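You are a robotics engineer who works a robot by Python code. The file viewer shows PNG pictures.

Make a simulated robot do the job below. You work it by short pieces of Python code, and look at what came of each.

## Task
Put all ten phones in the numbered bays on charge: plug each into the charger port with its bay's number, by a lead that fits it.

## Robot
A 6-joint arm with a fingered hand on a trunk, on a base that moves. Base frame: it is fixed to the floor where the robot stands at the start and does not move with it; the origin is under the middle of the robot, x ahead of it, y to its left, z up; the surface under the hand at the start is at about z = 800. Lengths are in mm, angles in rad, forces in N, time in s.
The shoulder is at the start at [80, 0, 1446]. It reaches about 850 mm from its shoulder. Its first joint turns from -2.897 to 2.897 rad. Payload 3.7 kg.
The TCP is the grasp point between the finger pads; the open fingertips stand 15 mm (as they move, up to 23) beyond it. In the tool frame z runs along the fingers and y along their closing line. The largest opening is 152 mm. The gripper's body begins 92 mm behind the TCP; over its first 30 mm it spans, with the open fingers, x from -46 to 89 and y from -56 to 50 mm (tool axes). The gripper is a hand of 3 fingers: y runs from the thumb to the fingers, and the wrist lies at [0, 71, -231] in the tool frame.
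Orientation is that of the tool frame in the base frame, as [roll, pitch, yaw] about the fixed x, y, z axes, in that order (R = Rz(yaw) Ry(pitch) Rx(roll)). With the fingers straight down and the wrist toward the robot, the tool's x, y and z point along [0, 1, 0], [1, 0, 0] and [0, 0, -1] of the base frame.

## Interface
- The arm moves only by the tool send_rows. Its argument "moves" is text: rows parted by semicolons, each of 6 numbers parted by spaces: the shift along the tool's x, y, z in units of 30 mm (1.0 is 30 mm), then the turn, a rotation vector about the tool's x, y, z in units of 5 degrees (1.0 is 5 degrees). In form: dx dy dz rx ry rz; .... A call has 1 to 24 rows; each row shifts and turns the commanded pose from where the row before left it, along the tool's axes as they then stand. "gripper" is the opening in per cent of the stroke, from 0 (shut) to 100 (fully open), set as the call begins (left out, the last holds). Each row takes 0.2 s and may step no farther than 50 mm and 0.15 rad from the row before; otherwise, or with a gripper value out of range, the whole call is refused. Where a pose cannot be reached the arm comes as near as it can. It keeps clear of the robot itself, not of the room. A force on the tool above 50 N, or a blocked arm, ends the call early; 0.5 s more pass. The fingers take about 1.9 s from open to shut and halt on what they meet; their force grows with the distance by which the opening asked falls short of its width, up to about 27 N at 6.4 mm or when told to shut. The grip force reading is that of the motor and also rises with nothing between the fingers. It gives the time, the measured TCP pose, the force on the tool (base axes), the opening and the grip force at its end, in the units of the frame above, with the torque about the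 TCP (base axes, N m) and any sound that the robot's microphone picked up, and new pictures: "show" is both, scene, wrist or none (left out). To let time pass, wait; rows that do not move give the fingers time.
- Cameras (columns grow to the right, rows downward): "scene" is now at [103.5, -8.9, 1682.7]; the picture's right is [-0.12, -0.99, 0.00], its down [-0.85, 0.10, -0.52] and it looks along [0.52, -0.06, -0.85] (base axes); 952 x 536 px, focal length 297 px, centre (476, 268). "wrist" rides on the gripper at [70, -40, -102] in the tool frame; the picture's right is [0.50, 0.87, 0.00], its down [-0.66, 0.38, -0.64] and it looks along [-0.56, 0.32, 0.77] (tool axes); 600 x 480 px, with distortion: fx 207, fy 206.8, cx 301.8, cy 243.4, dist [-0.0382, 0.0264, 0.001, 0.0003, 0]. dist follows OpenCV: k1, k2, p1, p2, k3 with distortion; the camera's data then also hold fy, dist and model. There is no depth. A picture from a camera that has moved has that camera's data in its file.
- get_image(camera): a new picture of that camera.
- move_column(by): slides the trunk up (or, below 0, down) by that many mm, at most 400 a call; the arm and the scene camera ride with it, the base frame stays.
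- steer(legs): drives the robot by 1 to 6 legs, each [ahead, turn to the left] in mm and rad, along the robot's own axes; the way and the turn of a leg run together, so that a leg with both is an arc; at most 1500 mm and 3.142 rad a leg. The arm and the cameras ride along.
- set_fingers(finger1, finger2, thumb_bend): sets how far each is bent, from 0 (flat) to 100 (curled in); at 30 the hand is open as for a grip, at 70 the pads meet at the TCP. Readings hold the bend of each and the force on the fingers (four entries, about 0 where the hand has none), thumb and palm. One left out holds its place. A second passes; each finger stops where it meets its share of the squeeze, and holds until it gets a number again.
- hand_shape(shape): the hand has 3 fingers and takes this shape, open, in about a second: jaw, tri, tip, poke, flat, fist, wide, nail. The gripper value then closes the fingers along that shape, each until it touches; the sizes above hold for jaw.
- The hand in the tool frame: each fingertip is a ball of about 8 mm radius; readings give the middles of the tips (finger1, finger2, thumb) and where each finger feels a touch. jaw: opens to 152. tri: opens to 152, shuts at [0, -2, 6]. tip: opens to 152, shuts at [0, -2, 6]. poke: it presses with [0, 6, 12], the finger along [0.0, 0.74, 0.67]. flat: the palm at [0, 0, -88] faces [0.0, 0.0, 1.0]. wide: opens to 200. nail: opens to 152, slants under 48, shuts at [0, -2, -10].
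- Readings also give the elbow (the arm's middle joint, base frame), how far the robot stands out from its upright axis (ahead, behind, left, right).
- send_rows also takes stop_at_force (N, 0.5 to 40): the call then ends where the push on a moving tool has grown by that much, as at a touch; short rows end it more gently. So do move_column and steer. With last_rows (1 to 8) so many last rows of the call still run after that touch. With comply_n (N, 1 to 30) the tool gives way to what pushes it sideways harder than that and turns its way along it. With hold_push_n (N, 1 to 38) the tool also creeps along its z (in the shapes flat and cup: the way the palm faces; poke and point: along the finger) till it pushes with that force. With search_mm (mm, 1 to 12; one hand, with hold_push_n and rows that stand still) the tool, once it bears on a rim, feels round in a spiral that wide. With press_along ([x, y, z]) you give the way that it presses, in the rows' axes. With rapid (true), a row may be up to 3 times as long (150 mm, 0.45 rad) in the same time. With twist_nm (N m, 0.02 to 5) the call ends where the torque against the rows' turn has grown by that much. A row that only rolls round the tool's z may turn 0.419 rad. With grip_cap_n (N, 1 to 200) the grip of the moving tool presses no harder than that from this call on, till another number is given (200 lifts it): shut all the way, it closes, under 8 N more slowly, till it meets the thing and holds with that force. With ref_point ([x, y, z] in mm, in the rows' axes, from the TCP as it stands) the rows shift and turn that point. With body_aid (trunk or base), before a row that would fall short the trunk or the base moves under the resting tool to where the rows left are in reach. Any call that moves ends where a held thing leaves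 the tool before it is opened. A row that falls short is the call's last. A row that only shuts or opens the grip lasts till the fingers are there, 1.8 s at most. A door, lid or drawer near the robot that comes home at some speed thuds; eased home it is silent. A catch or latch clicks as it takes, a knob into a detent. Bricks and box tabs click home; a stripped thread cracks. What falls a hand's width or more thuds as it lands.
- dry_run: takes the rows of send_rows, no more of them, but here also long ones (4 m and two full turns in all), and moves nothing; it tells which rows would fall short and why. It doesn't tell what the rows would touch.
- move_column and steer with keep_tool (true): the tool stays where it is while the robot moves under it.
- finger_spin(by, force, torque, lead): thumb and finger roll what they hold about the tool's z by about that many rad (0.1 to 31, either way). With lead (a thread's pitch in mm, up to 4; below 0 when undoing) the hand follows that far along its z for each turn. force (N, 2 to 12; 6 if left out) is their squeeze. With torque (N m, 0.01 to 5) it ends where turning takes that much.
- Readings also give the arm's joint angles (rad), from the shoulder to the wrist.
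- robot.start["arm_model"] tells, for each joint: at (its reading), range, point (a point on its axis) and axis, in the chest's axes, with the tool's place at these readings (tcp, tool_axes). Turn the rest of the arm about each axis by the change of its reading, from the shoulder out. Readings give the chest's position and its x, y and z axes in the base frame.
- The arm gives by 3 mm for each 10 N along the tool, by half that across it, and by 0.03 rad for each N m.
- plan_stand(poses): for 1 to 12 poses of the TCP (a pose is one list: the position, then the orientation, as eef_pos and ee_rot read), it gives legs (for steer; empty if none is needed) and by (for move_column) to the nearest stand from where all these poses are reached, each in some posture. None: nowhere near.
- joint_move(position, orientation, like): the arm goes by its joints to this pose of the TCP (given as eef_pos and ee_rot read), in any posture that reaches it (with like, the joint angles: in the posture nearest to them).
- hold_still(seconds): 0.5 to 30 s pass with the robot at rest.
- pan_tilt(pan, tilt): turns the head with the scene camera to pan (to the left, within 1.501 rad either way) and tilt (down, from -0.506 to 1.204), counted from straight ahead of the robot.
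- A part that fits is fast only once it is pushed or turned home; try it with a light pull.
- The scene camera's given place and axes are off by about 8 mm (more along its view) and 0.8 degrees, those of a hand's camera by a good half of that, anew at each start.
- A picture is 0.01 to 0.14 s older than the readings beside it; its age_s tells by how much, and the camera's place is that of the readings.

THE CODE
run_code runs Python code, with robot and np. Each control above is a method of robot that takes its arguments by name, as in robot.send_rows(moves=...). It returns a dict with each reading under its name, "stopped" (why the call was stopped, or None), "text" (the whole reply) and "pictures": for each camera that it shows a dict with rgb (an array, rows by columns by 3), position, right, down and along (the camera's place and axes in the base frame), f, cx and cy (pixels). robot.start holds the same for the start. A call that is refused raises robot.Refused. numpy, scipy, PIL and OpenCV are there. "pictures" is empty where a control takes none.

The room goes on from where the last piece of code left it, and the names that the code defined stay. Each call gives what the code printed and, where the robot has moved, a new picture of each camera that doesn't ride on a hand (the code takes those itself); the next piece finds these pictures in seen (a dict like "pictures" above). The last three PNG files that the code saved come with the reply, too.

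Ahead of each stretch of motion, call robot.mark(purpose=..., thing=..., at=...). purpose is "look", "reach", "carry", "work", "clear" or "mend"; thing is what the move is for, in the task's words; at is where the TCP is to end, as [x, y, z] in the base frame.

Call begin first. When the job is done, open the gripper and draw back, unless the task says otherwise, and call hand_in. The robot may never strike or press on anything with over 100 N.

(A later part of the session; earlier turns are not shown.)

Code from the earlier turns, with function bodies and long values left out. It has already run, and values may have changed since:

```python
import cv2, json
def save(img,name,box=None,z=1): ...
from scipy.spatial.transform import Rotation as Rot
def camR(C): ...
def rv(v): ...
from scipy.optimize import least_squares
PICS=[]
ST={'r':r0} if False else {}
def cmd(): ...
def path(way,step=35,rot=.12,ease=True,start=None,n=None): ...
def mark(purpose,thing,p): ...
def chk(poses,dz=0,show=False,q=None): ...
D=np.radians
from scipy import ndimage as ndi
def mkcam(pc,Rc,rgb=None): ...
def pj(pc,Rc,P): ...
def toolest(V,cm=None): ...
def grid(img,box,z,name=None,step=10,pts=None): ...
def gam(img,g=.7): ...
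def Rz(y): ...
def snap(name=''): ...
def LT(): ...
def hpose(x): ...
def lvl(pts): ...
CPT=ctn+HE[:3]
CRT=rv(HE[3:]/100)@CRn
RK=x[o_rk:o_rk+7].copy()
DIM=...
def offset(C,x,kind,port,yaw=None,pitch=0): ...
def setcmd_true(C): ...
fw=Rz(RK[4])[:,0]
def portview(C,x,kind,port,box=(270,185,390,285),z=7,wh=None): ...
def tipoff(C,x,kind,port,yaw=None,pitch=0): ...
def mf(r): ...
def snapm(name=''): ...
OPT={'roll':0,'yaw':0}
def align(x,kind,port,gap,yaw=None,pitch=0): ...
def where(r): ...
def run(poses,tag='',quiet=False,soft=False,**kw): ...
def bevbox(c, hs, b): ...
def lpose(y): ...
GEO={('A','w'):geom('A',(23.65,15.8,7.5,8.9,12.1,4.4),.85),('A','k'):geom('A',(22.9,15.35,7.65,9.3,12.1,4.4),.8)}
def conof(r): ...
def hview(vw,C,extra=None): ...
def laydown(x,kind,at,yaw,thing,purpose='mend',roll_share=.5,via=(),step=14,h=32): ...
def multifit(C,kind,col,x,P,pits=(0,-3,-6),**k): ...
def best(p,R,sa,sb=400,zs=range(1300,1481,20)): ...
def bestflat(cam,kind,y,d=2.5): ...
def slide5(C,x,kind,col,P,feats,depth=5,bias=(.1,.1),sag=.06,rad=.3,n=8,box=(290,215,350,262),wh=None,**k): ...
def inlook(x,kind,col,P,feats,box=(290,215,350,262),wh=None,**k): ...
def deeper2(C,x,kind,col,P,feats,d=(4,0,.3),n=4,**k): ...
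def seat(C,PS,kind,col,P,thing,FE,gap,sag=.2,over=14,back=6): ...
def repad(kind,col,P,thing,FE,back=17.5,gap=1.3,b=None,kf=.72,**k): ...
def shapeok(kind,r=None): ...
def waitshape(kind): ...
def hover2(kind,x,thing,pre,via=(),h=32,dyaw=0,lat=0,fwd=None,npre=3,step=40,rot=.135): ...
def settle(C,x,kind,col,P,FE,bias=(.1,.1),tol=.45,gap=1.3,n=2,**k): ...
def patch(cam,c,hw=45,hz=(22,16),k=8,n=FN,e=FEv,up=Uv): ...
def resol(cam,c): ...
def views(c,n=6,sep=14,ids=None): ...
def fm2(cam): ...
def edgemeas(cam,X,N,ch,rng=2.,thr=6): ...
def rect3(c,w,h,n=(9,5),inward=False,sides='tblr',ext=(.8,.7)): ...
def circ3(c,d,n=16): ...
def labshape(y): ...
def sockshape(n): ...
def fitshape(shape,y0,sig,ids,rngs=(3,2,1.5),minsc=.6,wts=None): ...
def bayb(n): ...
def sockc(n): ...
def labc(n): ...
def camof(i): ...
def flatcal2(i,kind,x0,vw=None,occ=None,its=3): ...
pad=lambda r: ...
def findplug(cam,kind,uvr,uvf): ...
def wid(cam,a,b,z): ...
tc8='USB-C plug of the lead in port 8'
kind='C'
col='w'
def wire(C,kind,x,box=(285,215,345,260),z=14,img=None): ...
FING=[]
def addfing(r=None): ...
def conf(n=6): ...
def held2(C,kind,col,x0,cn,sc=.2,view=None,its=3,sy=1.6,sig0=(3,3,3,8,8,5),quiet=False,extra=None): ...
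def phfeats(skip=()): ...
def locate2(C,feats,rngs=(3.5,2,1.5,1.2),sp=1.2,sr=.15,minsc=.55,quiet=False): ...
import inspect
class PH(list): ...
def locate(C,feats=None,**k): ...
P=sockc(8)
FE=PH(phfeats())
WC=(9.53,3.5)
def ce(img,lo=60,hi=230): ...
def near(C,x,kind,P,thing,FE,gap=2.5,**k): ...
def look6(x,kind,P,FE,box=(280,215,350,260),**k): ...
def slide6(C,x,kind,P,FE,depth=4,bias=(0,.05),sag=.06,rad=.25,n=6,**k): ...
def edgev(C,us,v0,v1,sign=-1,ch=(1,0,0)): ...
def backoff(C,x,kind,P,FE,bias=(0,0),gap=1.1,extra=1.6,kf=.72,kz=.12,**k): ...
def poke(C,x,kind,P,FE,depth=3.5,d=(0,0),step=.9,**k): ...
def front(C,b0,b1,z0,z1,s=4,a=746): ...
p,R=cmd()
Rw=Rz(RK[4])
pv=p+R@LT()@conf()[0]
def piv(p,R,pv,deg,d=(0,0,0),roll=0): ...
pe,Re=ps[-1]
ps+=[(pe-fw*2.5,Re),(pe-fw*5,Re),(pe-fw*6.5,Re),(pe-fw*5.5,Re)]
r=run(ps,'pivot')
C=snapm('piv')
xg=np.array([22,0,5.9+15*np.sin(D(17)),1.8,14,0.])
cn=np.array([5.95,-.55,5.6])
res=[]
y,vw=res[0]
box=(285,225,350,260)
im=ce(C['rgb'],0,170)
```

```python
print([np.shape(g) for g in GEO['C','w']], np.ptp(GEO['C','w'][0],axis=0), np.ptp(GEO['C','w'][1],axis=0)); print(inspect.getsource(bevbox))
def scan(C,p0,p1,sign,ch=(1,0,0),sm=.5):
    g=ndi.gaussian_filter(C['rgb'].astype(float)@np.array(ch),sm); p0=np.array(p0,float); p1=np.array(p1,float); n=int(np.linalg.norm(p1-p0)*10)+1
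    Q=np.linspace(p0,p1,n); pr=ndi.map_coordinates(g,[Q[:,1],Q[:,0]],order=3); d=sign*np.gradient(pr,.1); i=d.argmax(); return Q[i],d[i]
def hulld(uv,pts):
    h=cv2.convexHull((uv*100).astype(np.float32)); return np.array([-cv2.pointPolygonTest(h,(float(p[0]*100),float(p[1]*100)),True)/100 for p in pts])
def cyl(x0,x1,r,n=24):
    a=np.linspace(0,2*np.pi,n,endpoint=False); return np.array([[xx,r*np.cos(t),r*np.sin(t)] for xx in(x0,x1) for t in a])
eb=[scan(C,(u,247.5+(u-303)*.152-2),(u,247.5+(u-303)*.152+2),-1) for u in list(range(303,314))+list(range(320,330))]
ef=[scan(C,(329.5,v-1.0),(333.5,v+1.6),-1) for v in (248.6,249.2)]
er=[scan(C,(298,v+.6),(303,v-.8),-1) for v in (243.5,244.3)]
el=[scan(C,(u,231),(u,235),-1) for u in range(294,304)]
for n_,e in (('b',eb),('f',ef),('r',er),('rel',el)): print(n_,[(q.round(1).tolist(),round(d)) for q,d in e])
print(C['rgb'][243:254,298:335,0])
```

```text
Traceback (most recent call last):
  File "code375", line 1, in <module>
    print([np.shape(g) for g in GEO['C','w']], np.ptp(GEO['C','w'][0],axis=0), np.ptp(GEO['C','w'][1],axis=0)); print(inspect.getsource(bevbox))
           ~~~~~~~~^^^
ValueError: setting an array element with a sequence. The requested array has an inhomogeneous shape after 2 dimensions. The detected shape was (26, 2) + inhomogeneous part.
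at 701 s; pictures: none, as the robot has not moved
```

```python
print(GEO['C','w'][0][:2],GEO['C','w'][0][-1]); 
def scan(C,p0,p1,sign,ch=(1,0,0),sm=.5):
    g=ndi.gaussian_filter(C['rgb'].astype(float)@np.array(ch),sm); p0=np.array(p0,float); p1=np.array(p1,float); n=int(np.linalg.norm(p1-p0)*10)+1
    Q=np.linspace(p0,p1,n); pr=ndi.map_coordinates(g,[Q[:,1],Q[:,0]],order=3); d=sign*np.gradient(pr,.1); i=d.argmax(); return Q[i],d[i]
def hulld(uv,pts):
    h=cv2.convexHull((uv*100).astype(np.float32)); return np.array([-cv2.pointPolygonTest(h,(float(p[0]*100),float(p[1]*100)),True)/100 for p in pts])
def cyl(x0,x1,r,n=24):
    a=np.linspace(0,2*np.pi,n,endpoint=False); return np.array([[xx,r*np.cos(t),r*np.sin(t)] for xx in(x0,x1) for t in a])
eb=[scan(C,(u,247.5+(u-303)*.152-2),(u,247.5+(u-303)*.152+2),-1) for u in list(range(303,314))+list(range(320,330))]
ef=[scan(C,(329.5,v-1.0),(333.5,v+1.6),-1) for v in (248.6,249.2)]
er=[scan(C,(298,v+.6),(303,v-.8),-1) for v in (243.5,244.3)]
el=[scan(C,(u,231),(u,235),-1) for u in range(294,304)]
for n_,e in (('b',eb),('f',ef),('r',er),('rel',el)): print(n_,[(q.round(1).tolist(),round(d)) for q,d in e])
np.set_printoptions(linewidth=200); print(C['rgb'][243:254,298:335,0])
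```

```text
[(array([-1.,  0.,  0.]), array([[-21.9 ,  -4.95,  -2.35],
       [-21.9 ,  -4.95,   2.35],
       [-21.9 ,   4.95,   2.35],
       [-21.9 ,   4.95,  -2.35]])), (array([1., 0., 0.]), array([[ 0.  , -4.95, -2.35],
       [ 0.  , -4.95,  2.35],
       [ 0.  ,  4.95,  2.35],
       [ 0.  ,  4.95, -2.35]]))] (array([1., 1., 1.]), array([[ 0.  ,  4.95,  2.35],
       [-0.9 ,  5.85,  2.35],
       [-0.9 ,  4.95,  3.25]]))
b [([303.0, 247.5], 26), ([304.0, 247.6], 25), ([305.0, 247.7], 24), ([306.0, 247.8], 25), ([307.0, 247.8], 24), ([308.0, 247.9], 20), ([309.0, 248.3], 16), ([310.0, 248.5], 13), ([311.0, 248.6], 11), ([312.0, 249.4], 11), ([313.0, 249.8], 13), ([320.0, 250.7], 17), ([321.0, 250.6], 25), ([322.0, 250.7], 31), ([323.0, 250.6], 37), ([324.0, 250.8], 42), ([325.0, 250.8], 47), ([326.0, 250.9], 46), ([327.0, 250.9], 46), ([328.0, 251.0], 47), ([329.0, 251.0], 50)]
f [([332.0, 249.2], 42), ([331.6, 249.6], 52)]
r [([300.3, 243.5], 35), ([300.5, 244.2], 44)]
rel [([294.0, 232.6], 39), ([295.0, 232.6], 41), ([296.0, 232.6], 41), ([297.0, 232.6], 41), ([298.0, 232.6], 42), ([299.0, 232.6], 41), ([300.0, 232.6], 40), ([301.0, 232.6], 42), ([302.0, 232.7], 42), ([303.0, 232.7], 40)]
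[[153 128 109  81  80  73  70  76  76  72  68  62  56  51  55  48  41  38  37  35  34  34  33  32  30  29  26  25  24  25  23  25  25  22  21  22  23]
 [147 138 119  69  58  58  65  68  65  63  60  56  50  43  55  57  49  42  38  36  34  33  31  29  28  27  25  24  25  25  24  24  24  23  22  21  21]
 [135 144 112  66  48  52  62  59  57  57  54  51  47  39  42  58  61  51  43  39  35  33  32  29  26  27  26  25  24  23  24  22  21  22  21  22  22]
 [ 68  71  58  50  48  55  61  56  53  54  50  47  46  40  34  39  55  62  51  44  40  36  34  31  27  26  24  23  22  22  22  22  21  22  21  23  23]
 [ 25  22  23  32  53  56  56  54  54  53  49  45  45  42  38  36  37  40  37  38  41  41  37  32  29  27  27  24  22  21  20  20  21  19  19  18  21]
 [ 17  10   7  12  22  28  29  28  29  29  29  34  37  37  38  38  37  35  33  33  34  41  43  36  34  32  29  28  26  26  25  26  40  42  25  16  13]
 [ 12  14  17  22  24  25  20  15  12  10  12  18  23  25  31  43  49  49  46  45  41  41  46  48  49  56  57  58  56  53  48  63  97  92  41   6   5]
 [ 16  16  13  13  14  16  20  22  22  15  11  13  16  17  19  29  44  60  68  70  68  59  50  54  64  72  76  83  88  90  94 104 105  66  20   2  12]
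 [ 12  12  11  12  11  11  13  15  19  19  14  10  11  14  16  19  29  49  67  74  72  53  32  27  31  32  33  35  47  48  55  61  50  21   3  11  19]
 [ 11  11  11  10  10  11  11  13  13  16  16  12  11  11  14  15  19  33  55  69  62  38  22  19  20  15   4   0   7   9  12  14   6   1  11  23  22]
 [ 14  12  12  10  11  12  11  11  11  13  14  14  10   9  12  13  16  24  42  53  41  22  21  21  18   9   1   2   2   1   0   0   1   6  18  23  23]]
at 701 s; pictures: none, as the robot has not moved
```

```python
def verts(F): return np.unique(np.concatenate([f[1] for f in F]).round(3),axis=0)
def hullfit(kind,col,x0,groups,cn,sc=.25,yaw=(1.5,1.5),roll=(0,1.5),cz=(-.7,1.),rr=2.8,quiet=False):
    Vs={'b':verts(GEO[kind,col][0]),'s':verts(GEO[kind,col][1]) if kind!='B' else cyl(0,DIM['B'][3],DIM['B'][4]/2),'r':cyl(-DIM[kind][0]-9,-DIM[kind][0],rr)}
    def f(z):
        p,R=hpose(z); o=[hulld(pj(CPT,CRT,Vs[k]@R.T+p),pts)/s for k,pts,s in groups]
        q=lpose(z)[1].T@(cn-z[:3]); return np.r_[np.concatenate(o),q[1]/sc,(q[2]-cz[0])/cz[1],(z[3]-yaw[0])/yaw[1],(z[5]-roll[0])/roll[1],(z[0]-x0[0])/4,(z[4]-x0[4])/10]
    so=least_squares(f,np.array(x0,float),diff_step=None,jac=lambda z:np.array([(f(z+e*h)-f(z-e*h))/(2*h) for e,h in zip(np.eye(6),(.05,.05,.05,.2,.2,.2))]).T)
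    z=so.x; Cv=np.linalg.inv(so.jac.T@so.jac); tip=lambda z:lpose(z)[0]+lpose(z)[1][:,0]*DIM[kind][3]; Jt=np.array([(tip(z+e*.01)-tip(z))/.01 for e in np.eye(6)]).T; Ct=Jt@Cv@Jt.T
    if not quiet: print('hull',z.round(2),'tip',tip(z).round(2),'sd',np.sqrt(np.diag(Ct)).round(2),'contact',(lpose(z)[1].T@(cn-z[:3])).round(1),'res',so.fun.round(1))
    return z
G_=[('b',[q for q,d in eb],.7),('b',[q for q,d in ef],.5),('b',[q for q,d in er],.6),('r',[q for q,d in el][::3],.8)]
y=hullfit(kind,col,[22,0,9,1.8,10,0],G_,cn); offset(C,y,kind,P)
y2=hullfit(kind,col,[22,0,9,1.8,10,0],G_,cn,yaw=(1.5,5),cz=(-.7,3)); offset(C,y2,kind,P)
def wire2(C,kind,col,x,box=(285,225,350,260),z=16,img=None,rr=2.8):
    im=grid(ce(C['rgb'],0,170) if img is None else img,box,z); p,R=hpose(x)
    for V,c_ in ((verts(GEO[kind,col][0]),(255,0,0)),(verts(GEO[kind,col][1]) if kind!='B' else cyl(0,DIM['B'][3],DIM['B'][4]/2),(0,128,255)),(cyl(-DIM[kind][0]-9,-DIM[kind][0],rr),(255,255,0))):
        uv=(pj(CPT,CRT,V@R.T+p)-box[:2])*z; cv2.polylines(im,[cv2.convexHull(uv.round().astype(np.int32))],True,c_,1)
    return im
save(np.vstack([grid(im,box,16),wire2(C,kind,col,y)]),'b.png')
```

```text
hull [21.95  0.35 10.55  3.32 12.58  0.07] tip [28.09  0.7  11.92] sd [0.45 0.48 0.47] contact [-16.7   0.   -1.3] res [-0.3 -0.4 -0.4 -0.6 -0.7 -0.8 -0.4 -0.4 -0.4  0.5  0.9  0.7  0.5  0.3  0.1  0.1 -0.1 -0.2 -0.3 -0.5 -0.7  0.6  0.6  0.6  0.7 -1.5 -0.8 -0.1  0.4  0.1 -0.6  1.2  0.  -0.   0.3]
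tip-port (fwd,left,up) [-4.19  0.04  0.01] angle (roll,-pitch,yaw) [ 3.33 -6.5   0.97]
hull [21.54  0.94 11.    5.53 14.41  0.13] tip [27.62  1.52 12.57] sd [0.54 0.69 0.61] contact [-16.5   0.   -1.3] res [-0.3 -0.4 -0.4 -0.5 -0.7 -0.8 -0.3 -0.3 -0.3  0.6  1.   0.8  0.6  0.4  0.2  0.2  0.1 -0.1 -0.2 -0.3 -0.6  0.1  0.1  0.1  0.1 -1.3 -0.7 -0.   0.5  0.1 -0.2  0.8  0.1 -0.1  0.4]
tip-port (fwd,left,up) [-4.56  0.84  0.74] angle (roll,-pitch,yaw) [ 3.81 -8.39  3.1 ]
at 701 s; pictures: b.png
```

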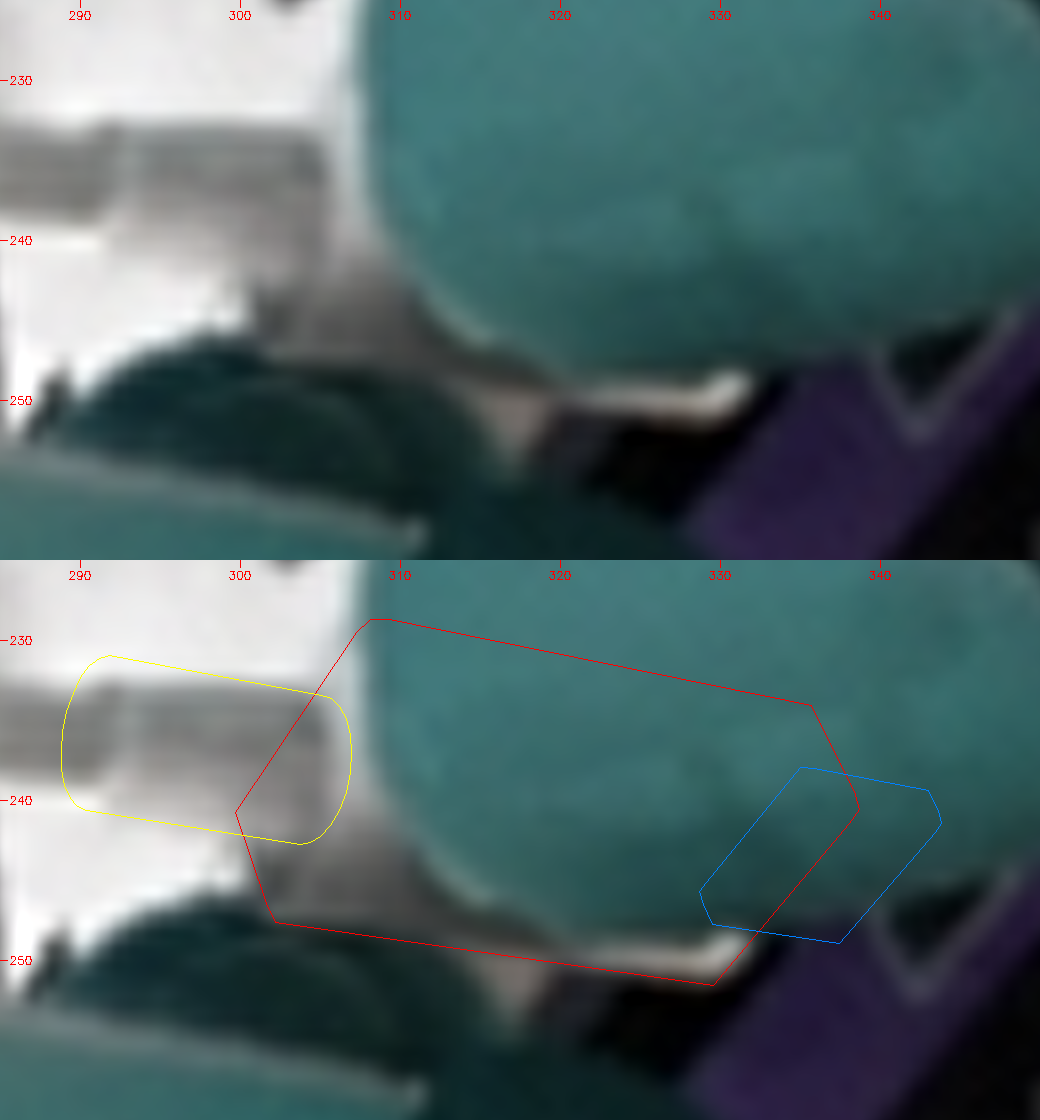

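```python
x=y2.copy(); OPT.update(pitch=7,yaw=1.5,roll=0)
setcmd_true(C); T1=align(x,kind,P,3.2); T=align(x,kind,P,1.0); print(T[0]-cmd()[0],np.degrees(Rot.from_matrix(T[1]@cmd()[1].T).as_rotvec()))
mark('work',tc8,align(x,kind,P,-4)[0])
r=run(path([T1],n=3)+[((T1[0]+T[0])/2,T[1]),T],'near',quiet=True); addfing(r)
C=snap('near'); locate(C,FE); offset(C,x,kind,P); print(mf(r),lvl(r['touch']),lvl(r['fingertips'][:2]))
im=ce(C['rgb'],0,170); save(np.vstack([grid(im,box,16),wire2(C,kind,col,x)]),'b.png')
```

```text
[ 3.35 -0.54 -0.07] [-3.61  1.38 -1.82]
locate2 [-0.51 -0.35 -0.01  0.12  0.08  0.07] sd [0.05 0.04 0.04] med 0.24 [('L2', 16), ('L3', 24), ('S3', 9), ('L5', 16), ('L7', 36), ('S7', 20), ('L10', 20), ('S10', 13), ('D3', 36), ('D4', 37), ('D5', 47), ('D6', 51), ('D7', 13)]
tip-port (fwd,left,up) [-0.65 -0.38  0.52] angle (roll,-pitch,yaw) [ 0.33 -6.98  1.51]
[-0.68 -0.23  0.  ] [array([4.9, 5.6, 5.3]), array([ 6.4, -7.3,  5.5])] [array([ 0.5, 10.4, 11.9]), array([  2.2, -13.4,  11.9])]
at 702 s; pictures: scene, b.png
```

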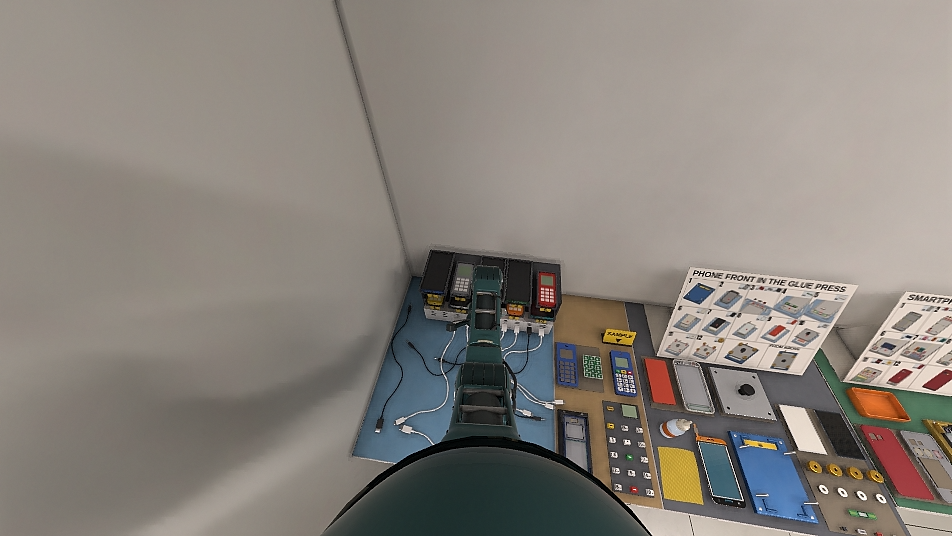

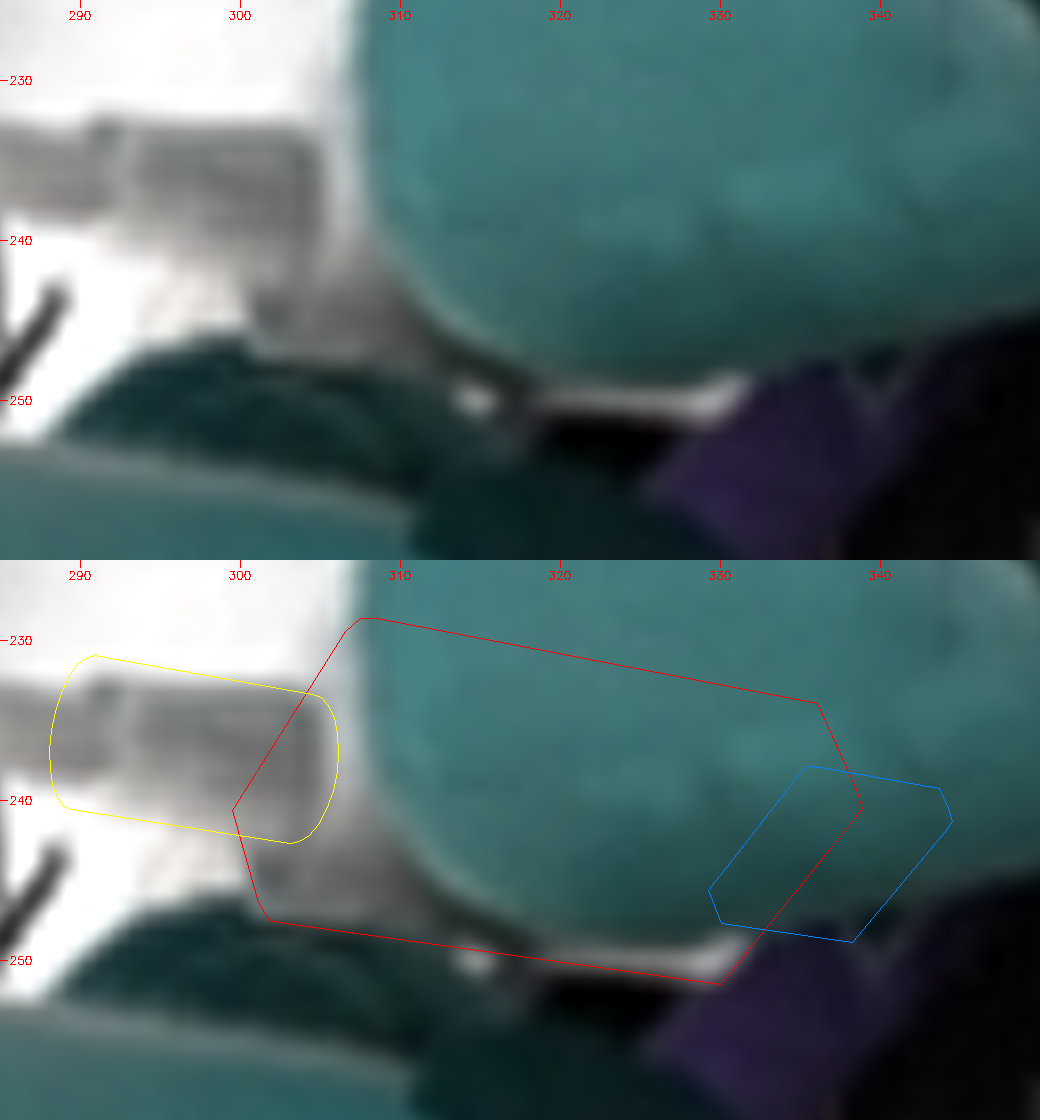

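```python
C=poke(C,x,kind,P,FE,depth=3.6,d=(0,-.15))
im=ce(C['rgb'],0,170); save(np.vstack([grid(im,box,16),wire2(C,kind,col,x)]),'a.png')
```

```text
F [-4.2  -0.77  0.06] T [ 0.01 -0.01 -0.04] acts at y,z [-10.   1.]
None
locate2 [-0.34 -0.52  0.46  0.04  0.07  0.06] sd [0.05 0.04 0.04] med 0.24 [('L2', 14), ('L3', 27), ('S3', 10), ('L5', 11), ('L7', 36), ('S7', 20), ('L10', 20), ('S10', 14), ('D3', 35), ('D4', 37), ('D5', 47), ('D6', 51), ('D7', 12)]
tip-port (fwd,left,up) [ 2.17 -0.31 -1.6 ] angle (roll,-pitch,yaw) [ 0.32 -6.94  1.48]
touch [array([4.6, 4.1, 6.2]), array([ 7.5, -8.6,  4.8])] tips [array([-0.1, 10.4, 12. ]), array([  2.9, -14.6,  10.3])] [14.0, 14.7]
at 704 s; pictures: scene, a.png
```

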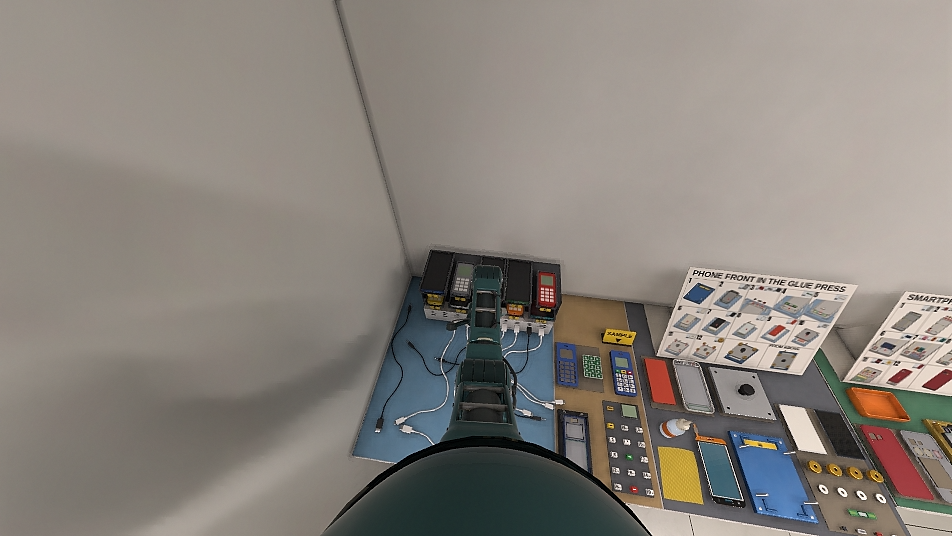

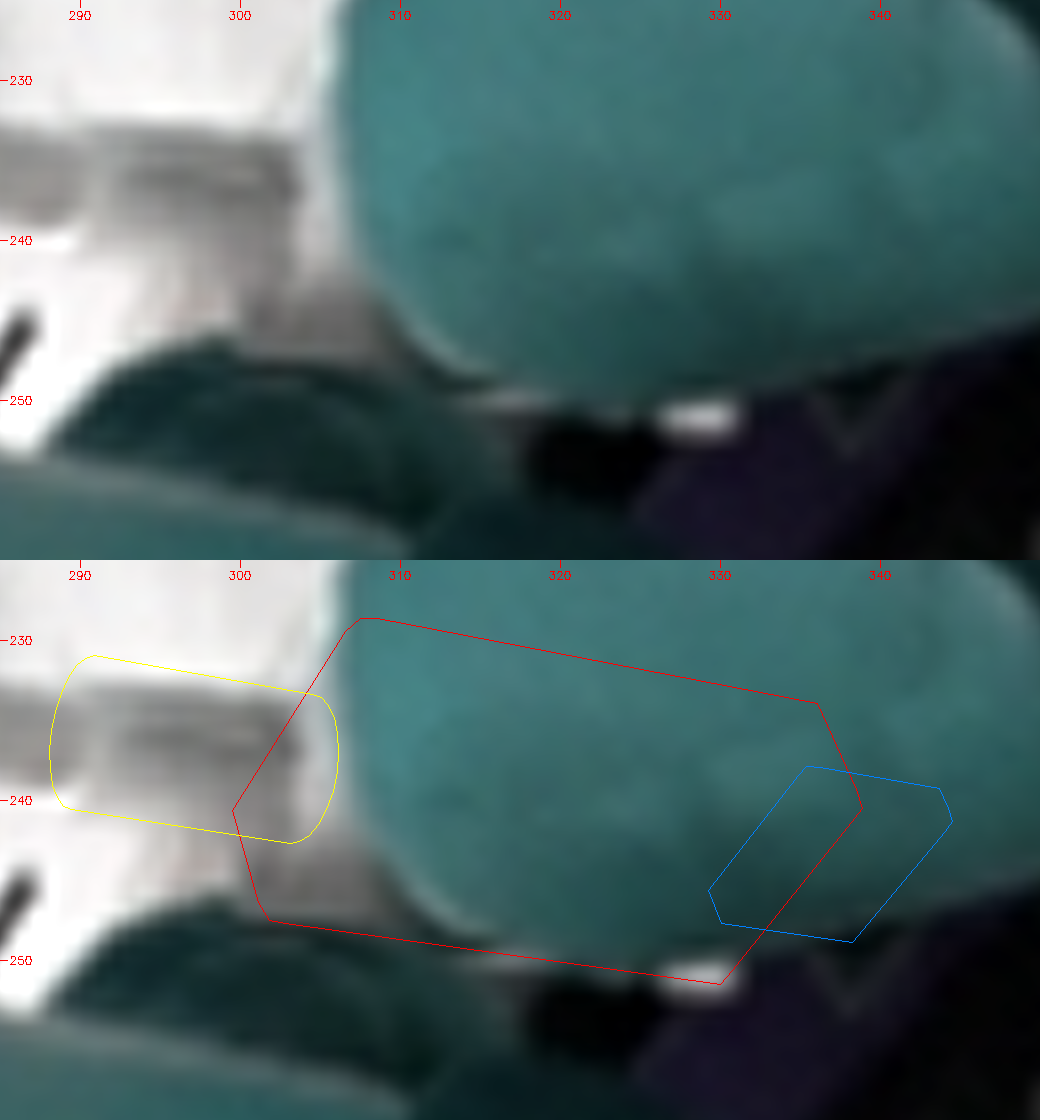

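```python
setcmd_true(C); p,R=cmd(); pv=p+R@LT()@np.array([5.5,-1,5.5])
ps=[piv(p,R,pv,-3*s,(.8*s,0,4.3*s)) for s in (.2,.45,.7,.9,1,1,1,1)]
r=run(ps,'swing'); where(r); print(r.get('heard'))
xg=np.array([21.3,0,7.0,2.5,4,0]); C=look6(xg,kind,P,FE)
im=ce(C['rgb'],0,170); save(np.vstack([grid(im,box,16),wire2(C,kind,col,xg)]),'a.png')
```

```text
swing t 705.6 stop None p [722.25 428.86 900.7 ] err [0.03 0.54 0.55] rerr [-0.15  0.2  -0.28] F [-4.19 -0.68 -0.9 ] ff [14.6, 16.4, 0.1, 0.0, 0.0, 0.0] zc 1472.2
F [-3.87 -0.26 -1.23] T [ 0.03  0.03 -0.02] acts at y,z [-5. -7.]
None
locate2 [-0.53 -0.04 -0.04  0.06  0.09 -0.  ] sd [0.05 0.04 0.04] med 0.26 [('L2', 18), ('L3', 22), ('S3', 13), ('L5', 22), ('L7', 36), ('S7', 20), ('L8', 6), ('L10', 13), ('S10', 14), ('D3', 35), ('D4', 37), ('D5', 47), ('D6', 51), ('D7', 17)]
tip-port (fwd,left,up) [ 1.66 -1.58 -0.35] angle (roll,-pitch,yaw) [-0.35  0.71 -1.8 ]
touch [array([4.2, 3.9, 6.6]), array([ 6.6, -9. ,  6.5])] tips [array([-0.1, 10.4, 12. ]), array([  2.9, -14.6,  10.3])] [14.6, 16.4]
at 706 s; pictures: scene, a.png
```

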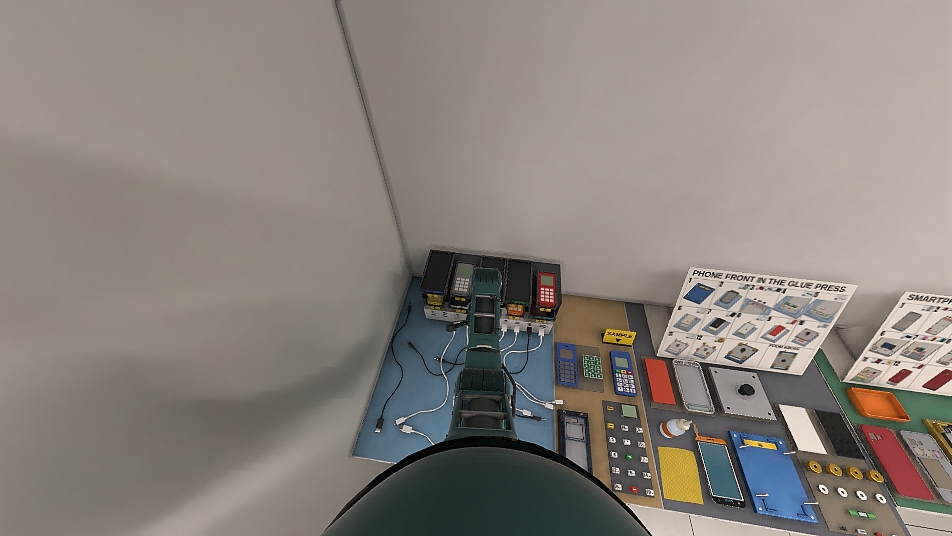

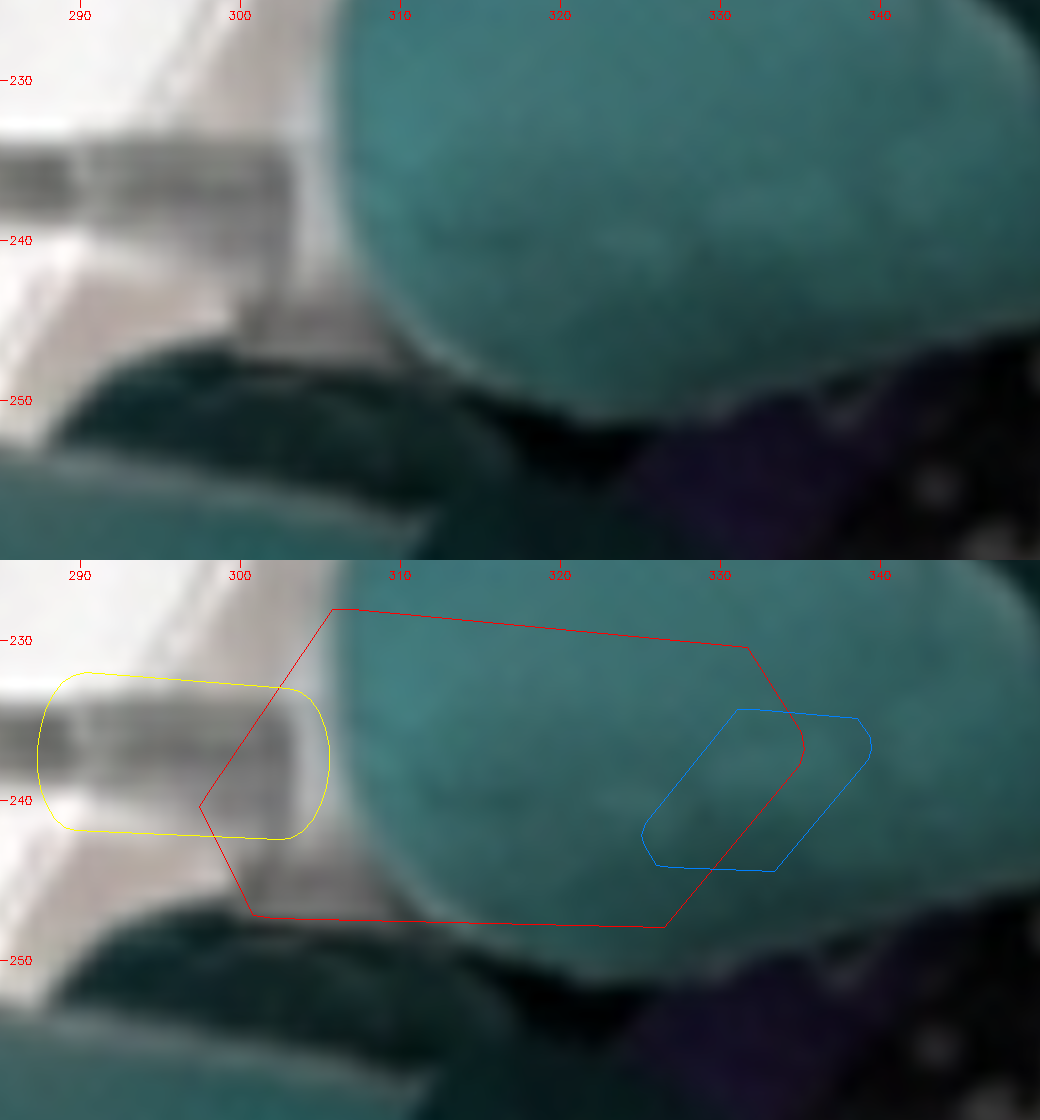

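```python
for c in PICS[-9:]:
    if 'T' not in c: continue
    t=c['r']['touch']; p,R=c['T']; q=[Rw.T@(p+R@np.array(a)-P) for a in t[:2]]
    print(c['name'].ljust(6),'TCP',(Rw.T@(p-P)).round(2),'tau',np.degrees(np.arcsin(R[2,1])).round(1),'pinch',np.mean(q,0).round(1),'diff',(q[0]-q[1]).round(1),'F',mf(c['r']),c['r']['finger forces'][:2],c['r']['bend'][:2])
eb=[scan(C,(u,245.5),(u,250),-1) for u in range(301,310)]; er=[scan(C,(297,v+.6),(302,v-.8),-1) for v in (243.5,244.3)]; el=[scan(C,(u,231),(u,235),-1) for u in range(292,302)]
print([q[1].round(1) for q,d in eb],[q.round(1) for q,d in er],[q[1].round(1) for q,d in el])
save(np.hstack([gam(PICS[-3]['rgb'],.7)[190:290,260:390],gam(PICS[-2]['rgb'],.7)[190:290,260:390],gam(C['rgb'],.7)[190:290,260:390]]),'a.png',z=4)
```

```text
trim   TCP [-30.92   0.15  -6.88] tau 32.3 pinch [-24.4  -1.8  -0.6] diff [ 0.6 11.6  1.1] F [ 0.36 -1.17  0.  ] [13.0, 13.1] [72.0, 72.0]
trim   TCP [-29.73   1.06  -7.12] tau 32.2 pinch [-22.5  -0.5  -0.3] diff [ 1.3 12.4  0.6] F [-0.53 -0.85  0.8 ] [13.4, 13.2] [72.0, 72.0]
in     TCP [-27.29   0.97  -5.88] tau 32.2 pinch [-20.6  -0.9   0.4] diff [ 0.8 13.2  0.9] F [-3.84  0.29  0.3 ] [14.7, 14.9] [72.0, 72.0]
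back   TCP [-30.3    1.21  -7.03] tau 32.3 pinch [-23.4  -0.5  -0.4] diff [ 0.3 11.8  0.8] F [0.42 0.05 0.4 ] [12.9, 13.1] [72.0, 72.0]
in     TCP [-27.35   1.16  -7.12] tau 32.2 pinch [-21.   -0.5  -0.4] diff [-0.4 10.9  1. ] F [-4.85 -0.11  0.75] [14.9, 15.2] [72.0, 72.0]
piv    TCP [-33.4    0.88  -8.83] tau 23.7 pinch [-26.9  -0.2  -3.9] diff [ 0.2 11.3  0.4] F [1.09 0.42 0.1 ] [12.2, 12.3] [73.0, 72.0]
near   TCP [-29.7    0.02  -8.37] tau 22.6 pinch [-23.5  -1.2  -3.7] diff [-0.6 13.  -0.2] F [-0.68 -0.23  0.  ] [12.4, 12.7] [73.0, 72.0]
in     TCP [-26.89   0.1  -10.47] tau 22.6 pinch [-20.3  -2.6  -5.8] diff [-1.8 12.9  1.7] F [-4.2  -0.77  0.06] [14.0, 14.7] [74.0, 71.0]
in     TCP [-26.38   0.2   -5.51] tau 25.3 pinch [-20.7  -2.7   0.6] diff [-1.5 13.   0.2] F [-3.87 -0.26 -1.23] [14.6, 16.4] [74.0, 71.0]
[np.float64(247.5), np.float64(247.5), np.float64(247.5), np.float64(247.6), np.float64(247.7), np.float64(247.9), np.float64(247.9), np.float64(248.1), np.float64(248.5)] [array([299.2, 243.5]), array([299.4, 244.2])] [np.float64(233.4), np.float64(233.4), np.float64(233.4), np.float64(233.4), np.float64(233.3), np.float64(233.4), np.float64(233.5), np.float64(233.6), np.float64(233.6), np.float64(233.7)]
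at 706 s; pictures: a.png
```

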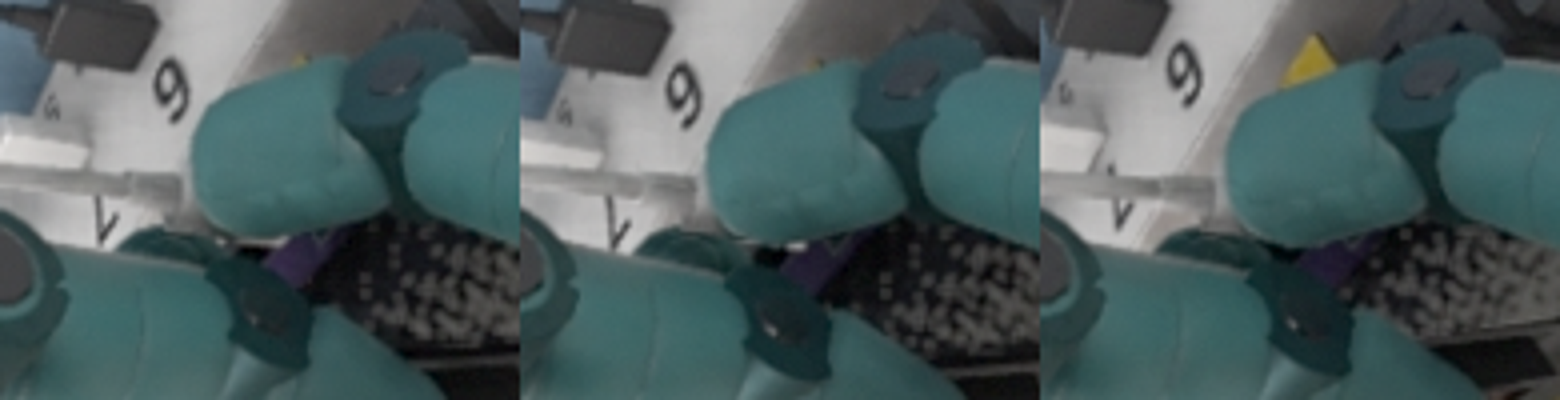

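```python
def hullfit(kind,col,x0,groups,cn,sc=.25,yaw=(1.5,1.5),roll=(0,1.5),cz=(-.7,1.),rr=2.8,quiet=False,extra=None):
    Vs={'b':verts(GEO[kind,col][0]),'s':verts(GEO[kind,col][1]) if kind!='B' else cyl(0,DIM['B'][3],DIM['B'][4]/2),'r':cyl(-DIM[kind][0]-9,-DIM[kind][0],rr)}
    def f(z):
        p,R=hpose(z); o=[hulld(pj(CPT,CRT,Vs[k]@R.T+p),pts)/s for k,pts,s in groups]
        q=lpose(z)[1].T@(cn-z[:3]); return np.r_[np.concatenate(o),q[1]/sc,(q[2]-cz[0])/cz[1],(z[3]-yaw[0])/yaw[1],(z[5]-roll[0])/roll[1],(z[0]-x0[0])/4,(z[4]-x0[4])/10,extra(z) if extra else []]
    so=least_squares(f,np.array(x0,float),jac=lambda z:np.array([(f(z+e*h)-f(z-e*h))/(2*h) for e,h in zip(np.eye(6),(.05,.05,.05,.2,.2,.2))]).T)
    z=so.x; Cv=np.linalg.inv(so.jac.T@so.jac); tip=lambda z:lpose(z)[0]+lpose(z)[1][:,0]*DIM[kind][3]; Jt=np.array([(tip(z+e*.01)-tip(z))/.01 for e in np.eye(6)]).T; Ct=Jt@Cv@Jt.T
    if not quiet: print('hull',z.round(2),'tip',tip(z).round(2),'sd',np.sqrt(np.diag(Ct)).round(2),'contact',(lpose(z)[1].T@(cn-z[:3])).round(1),'chi',round(2*so.cost,1))
    return z
ims=[]
for i,(u0,u1,v0,sl,ur,vr) in zip((-7,-5,-2,-1),((305,322,248.7,-.06,302,245),(305,322,248.7,-.06,302,245),(302,309,247.5,.14,299.5,243.5),(301,310,247.5,.1,299.3,243.5))):
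    c=PICS[i]; eb=[scan(c,(u,v0+(u-u0)*sl-2),(u,v0+(u-u0)*sl+2),-1) for u in range(u0,u1)]; er=[scan(c,(ur-2.2,v+.6),(ur+2.2,v-.6),-1) for v in (vr,vr+.8)]
    G_=[('b',[q for q,d in eb],.7),('b',[q for q,d in er],.5)]
    if i==-2: G_+=[('b',[scan(c,(329,249.8),(333,252),-1)[0]],.4),('b',[scan(c,(328.5,250.5),(328.5,254),-1)[0]],.4)]
    t=lvl(c['r']['touch'][:2]); yw=np.degrees(np.arctan2(t[1][0]-t[0][0],t[0][1]-t[1][1]))
    print(c['name'],[q.round(1) for q,d in er],round(yw,1))
    z=hullfit(kind,col,[21.5,0,6.5,2,2,0],G_,np.mean(t,0),.35,yaw=(yw,4),extra=lambda z:tipoff(c,z,kind,P)[1:]/.8); offset(c,z,kind,P); ims.append(wire2(c,kind,col,z,z=11))
save(np.vstack([np.hstack(ims[:2]),np.hstack(ims[2:])]),'a.png')
```

```text
in [array([302.5, 244.9]), array([303.3, 245.4])] -1.7
hull [24.3  -0.49  5.27  2.25 -3.29  0.01] tip [30.58 -0.25  4.91] sd [0.46 0.65 0.59] contact [-17.3  -0.1  -0.2] chi 3.5
tip-port (fwd,left,up) [ 3.04 -0.5   0.21] angle (roll,-pitch,yaw) [3.32 0.91 0.64]
in [array([302.5, 244.9]), array([302.9, 245.5])] 3.7
hull [23.9  -0.11  6.11  2.88 -1.22  0.07] tip [30.19  0.21  5.98] sd [0.47 0.64 0.6 ] contact [-17.2  -0.1   0.1] chi 2.1
tip-port (fwd,left,up) [2.56 0.08 0.04] angle (roll,-pitch,yaw) [ 3.36 -1.17  1.21]
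in [array([299.5, 243.5]), array([299.6, 244.3])] 12.9
hull [21.63  0.77 11.47 10.48 21.33  0.19] tip [27.4   1.84 13.76] sd [0.43 0.5  0.43] contact [-17.   -0.1   0.2] chi 6.0
tip-port (fwd,left,up) [ 2.13  0.03 -0.4 ] angle (roll,-pitch,yaw) [  1.7  -13.83   6.29]
in [array([299.2, 243.5]), array([299.3, 244.3])] 10.5
hull [22.54  0.68  7.29  9.89  7.83  0.28] tip [28.69  1.76  8.14] sd [0.39 0.7  0.76] contact [-17.4  -0.2   1.6] chi 8.7
tip-port (fwd,left,up) [ 2.93 -0.18  0.24] angle (roll,-pitch,yaw) [ 0.68 -3.09  5.57]
at 706 s; pictures: a.png
```

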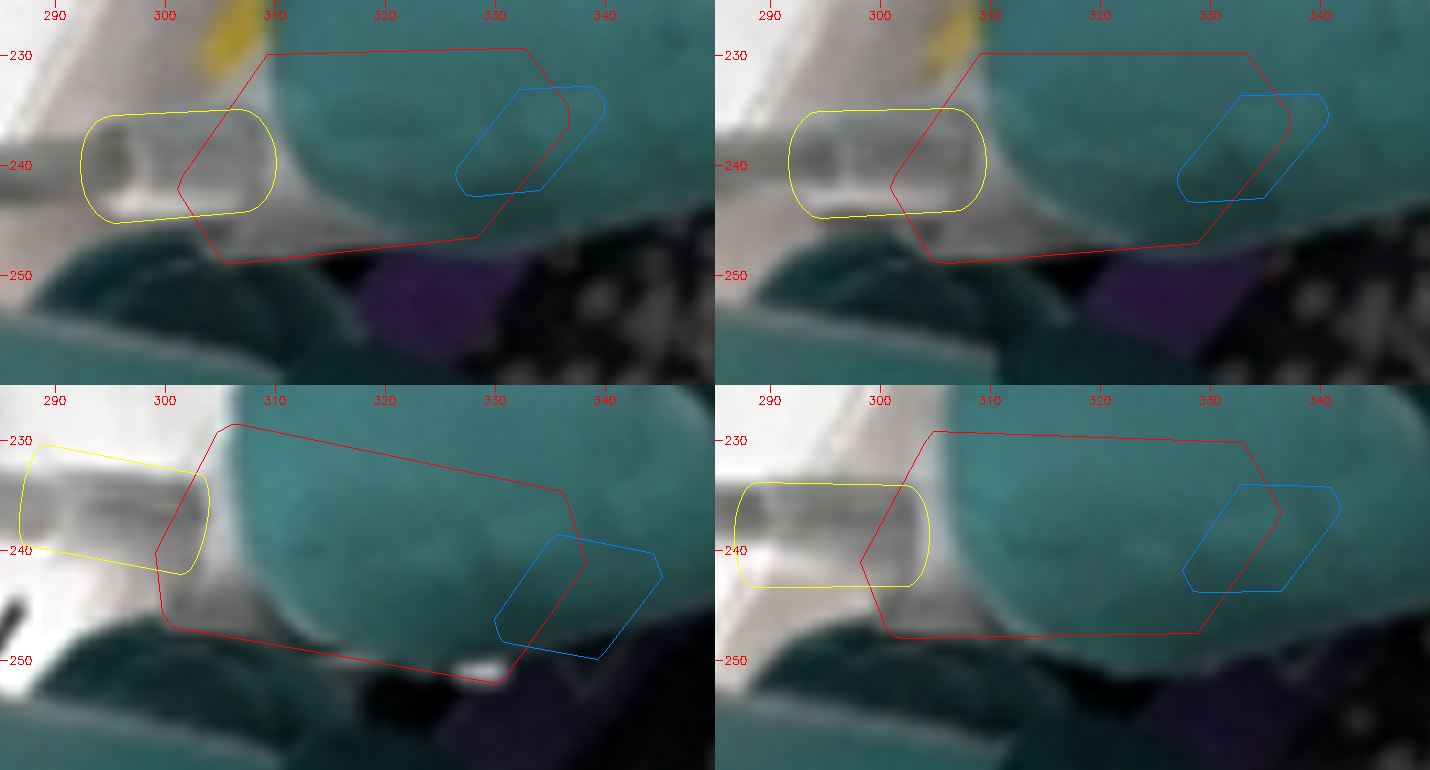

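```python
setcmd_true(C); p,R=cmd(); pv=p+R@LT()@np.array([5.5,-2.5,6.3])
ps=[piv(p,R,pv,-4.5*s,(1.0*s,1.3*s,-.3*s)) for s in (.35,.7,1)]; pe,Re=ps[-1]
ps+=[(pe+Rw@[d,0,.12*d],Re) for d in (1.2,2.4,3.6,4.8,4.8,4.8,4.8)]
mark('work',tc8,ps[-1][0]); r=run(ps,'press'); where(r); print(r.get('heard'))
C=snapm('in'); locate(C,FE,quiet=True)
def pinch(c,P):
    t=c['r']['touch']; p,R=c['T']; q=[Rw.T@(p+R@np.array(a)-P) for a in t[:2]]
    print('TCP',(Rw.T@(p-P)).round(2),'tau',np.degrees(np.arcsin(R[2,1])).round(1),'pinch',np.mean(q,0).round(1),'diff',(q[0]-q[1]).round(1),'F',mf(c['r']),c['r']['finger forces'][:3],c['r']['bend'][:2]); return np.mean(q,0)
pinch(C,P); im=ce(C['rgb'],0,170); save(grid(im,box,16),'a.png')
```

```text
press t 708.1 stop None p [731.92 429.6  901.9 ] err [ 3.96 -0.05  0.94] rerr [-0.08 -0.25 -0.05] F [ 0.38  0.33 -0.8 ] ff [9.7, 9.4, 0.1, 0.0, 0.1, 0.1] zc 1471.8
F [-1.28  0.23 -0.41] T [0.   0.   0.02] acts at y,z [16. -0.]
None
TCP [-17.32   0.99  -4.55] tau 30.0 pinch [-15.   -2.1   3.5] diff [-8.2  4.2  8.1] F [-1.28  0.23 -0.41] [9.7, 9.4, 0.1] [79.0, 72.0]
at 708 s; pictures: scene, a.png
```

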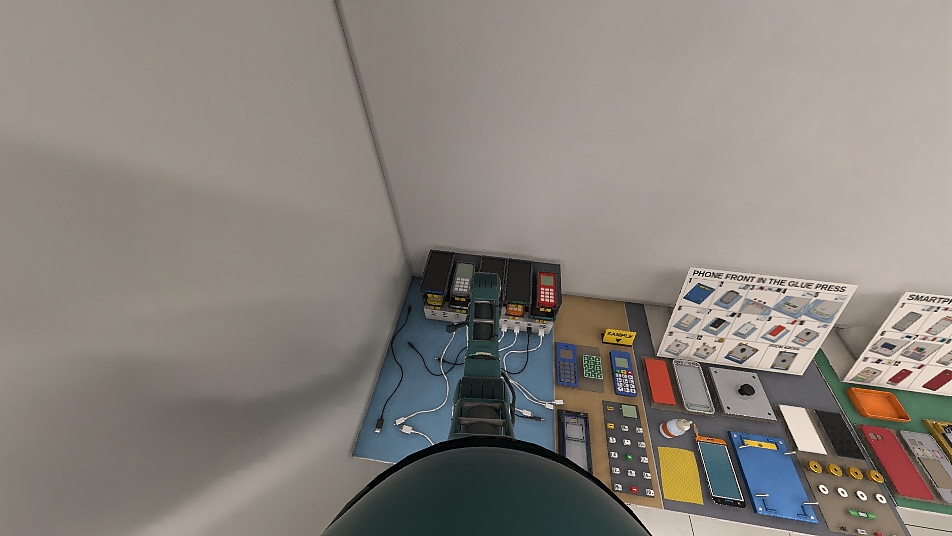

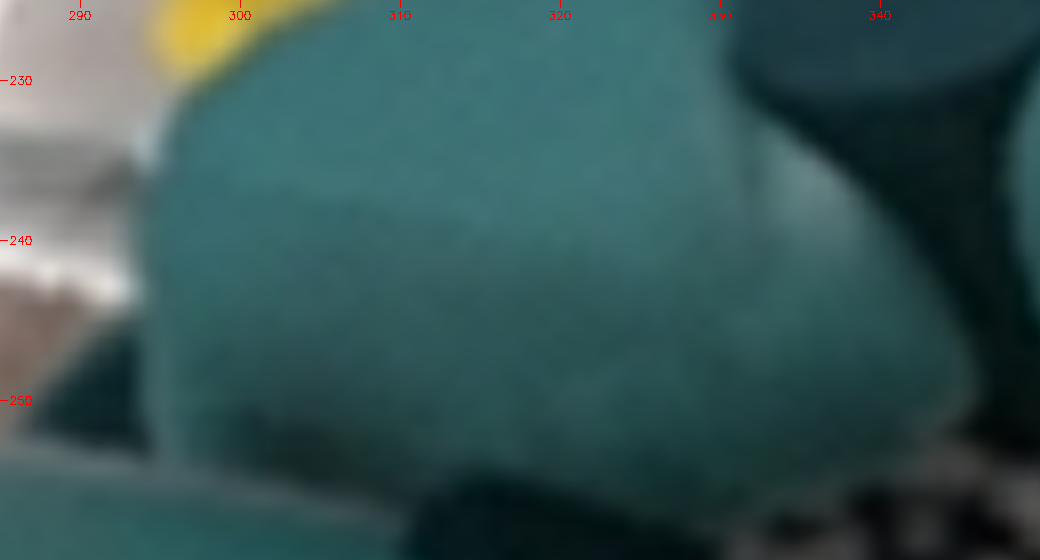

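```python
r=ST['r']; print(r['stopped'],lvl(r['touch']),lvl(r['fingertips']),r['finger forces'])
save(cv2.resize(gam(C['rgb'],.7)[150:330,200:420],None,fx=6,fy=6,interpolation=cv2.INTER_CUBIC),'a.png'); save(gam(C['rgb'],.8),'b.png',z=2)
```

```text
None [array([-1.7, -1.1, 12.1]), array([ 6.8, -4.7,  4. ])] [array([-6.7,  3.5, 16.1]), array([  2. , -11.8,  10. ]), array([ 2.7,  0.4, 50.7])] [9.7, 9.4, 0.1, 0.0, 0.1, 0.1]
at 708 s; pictures: a.png, b.png
```

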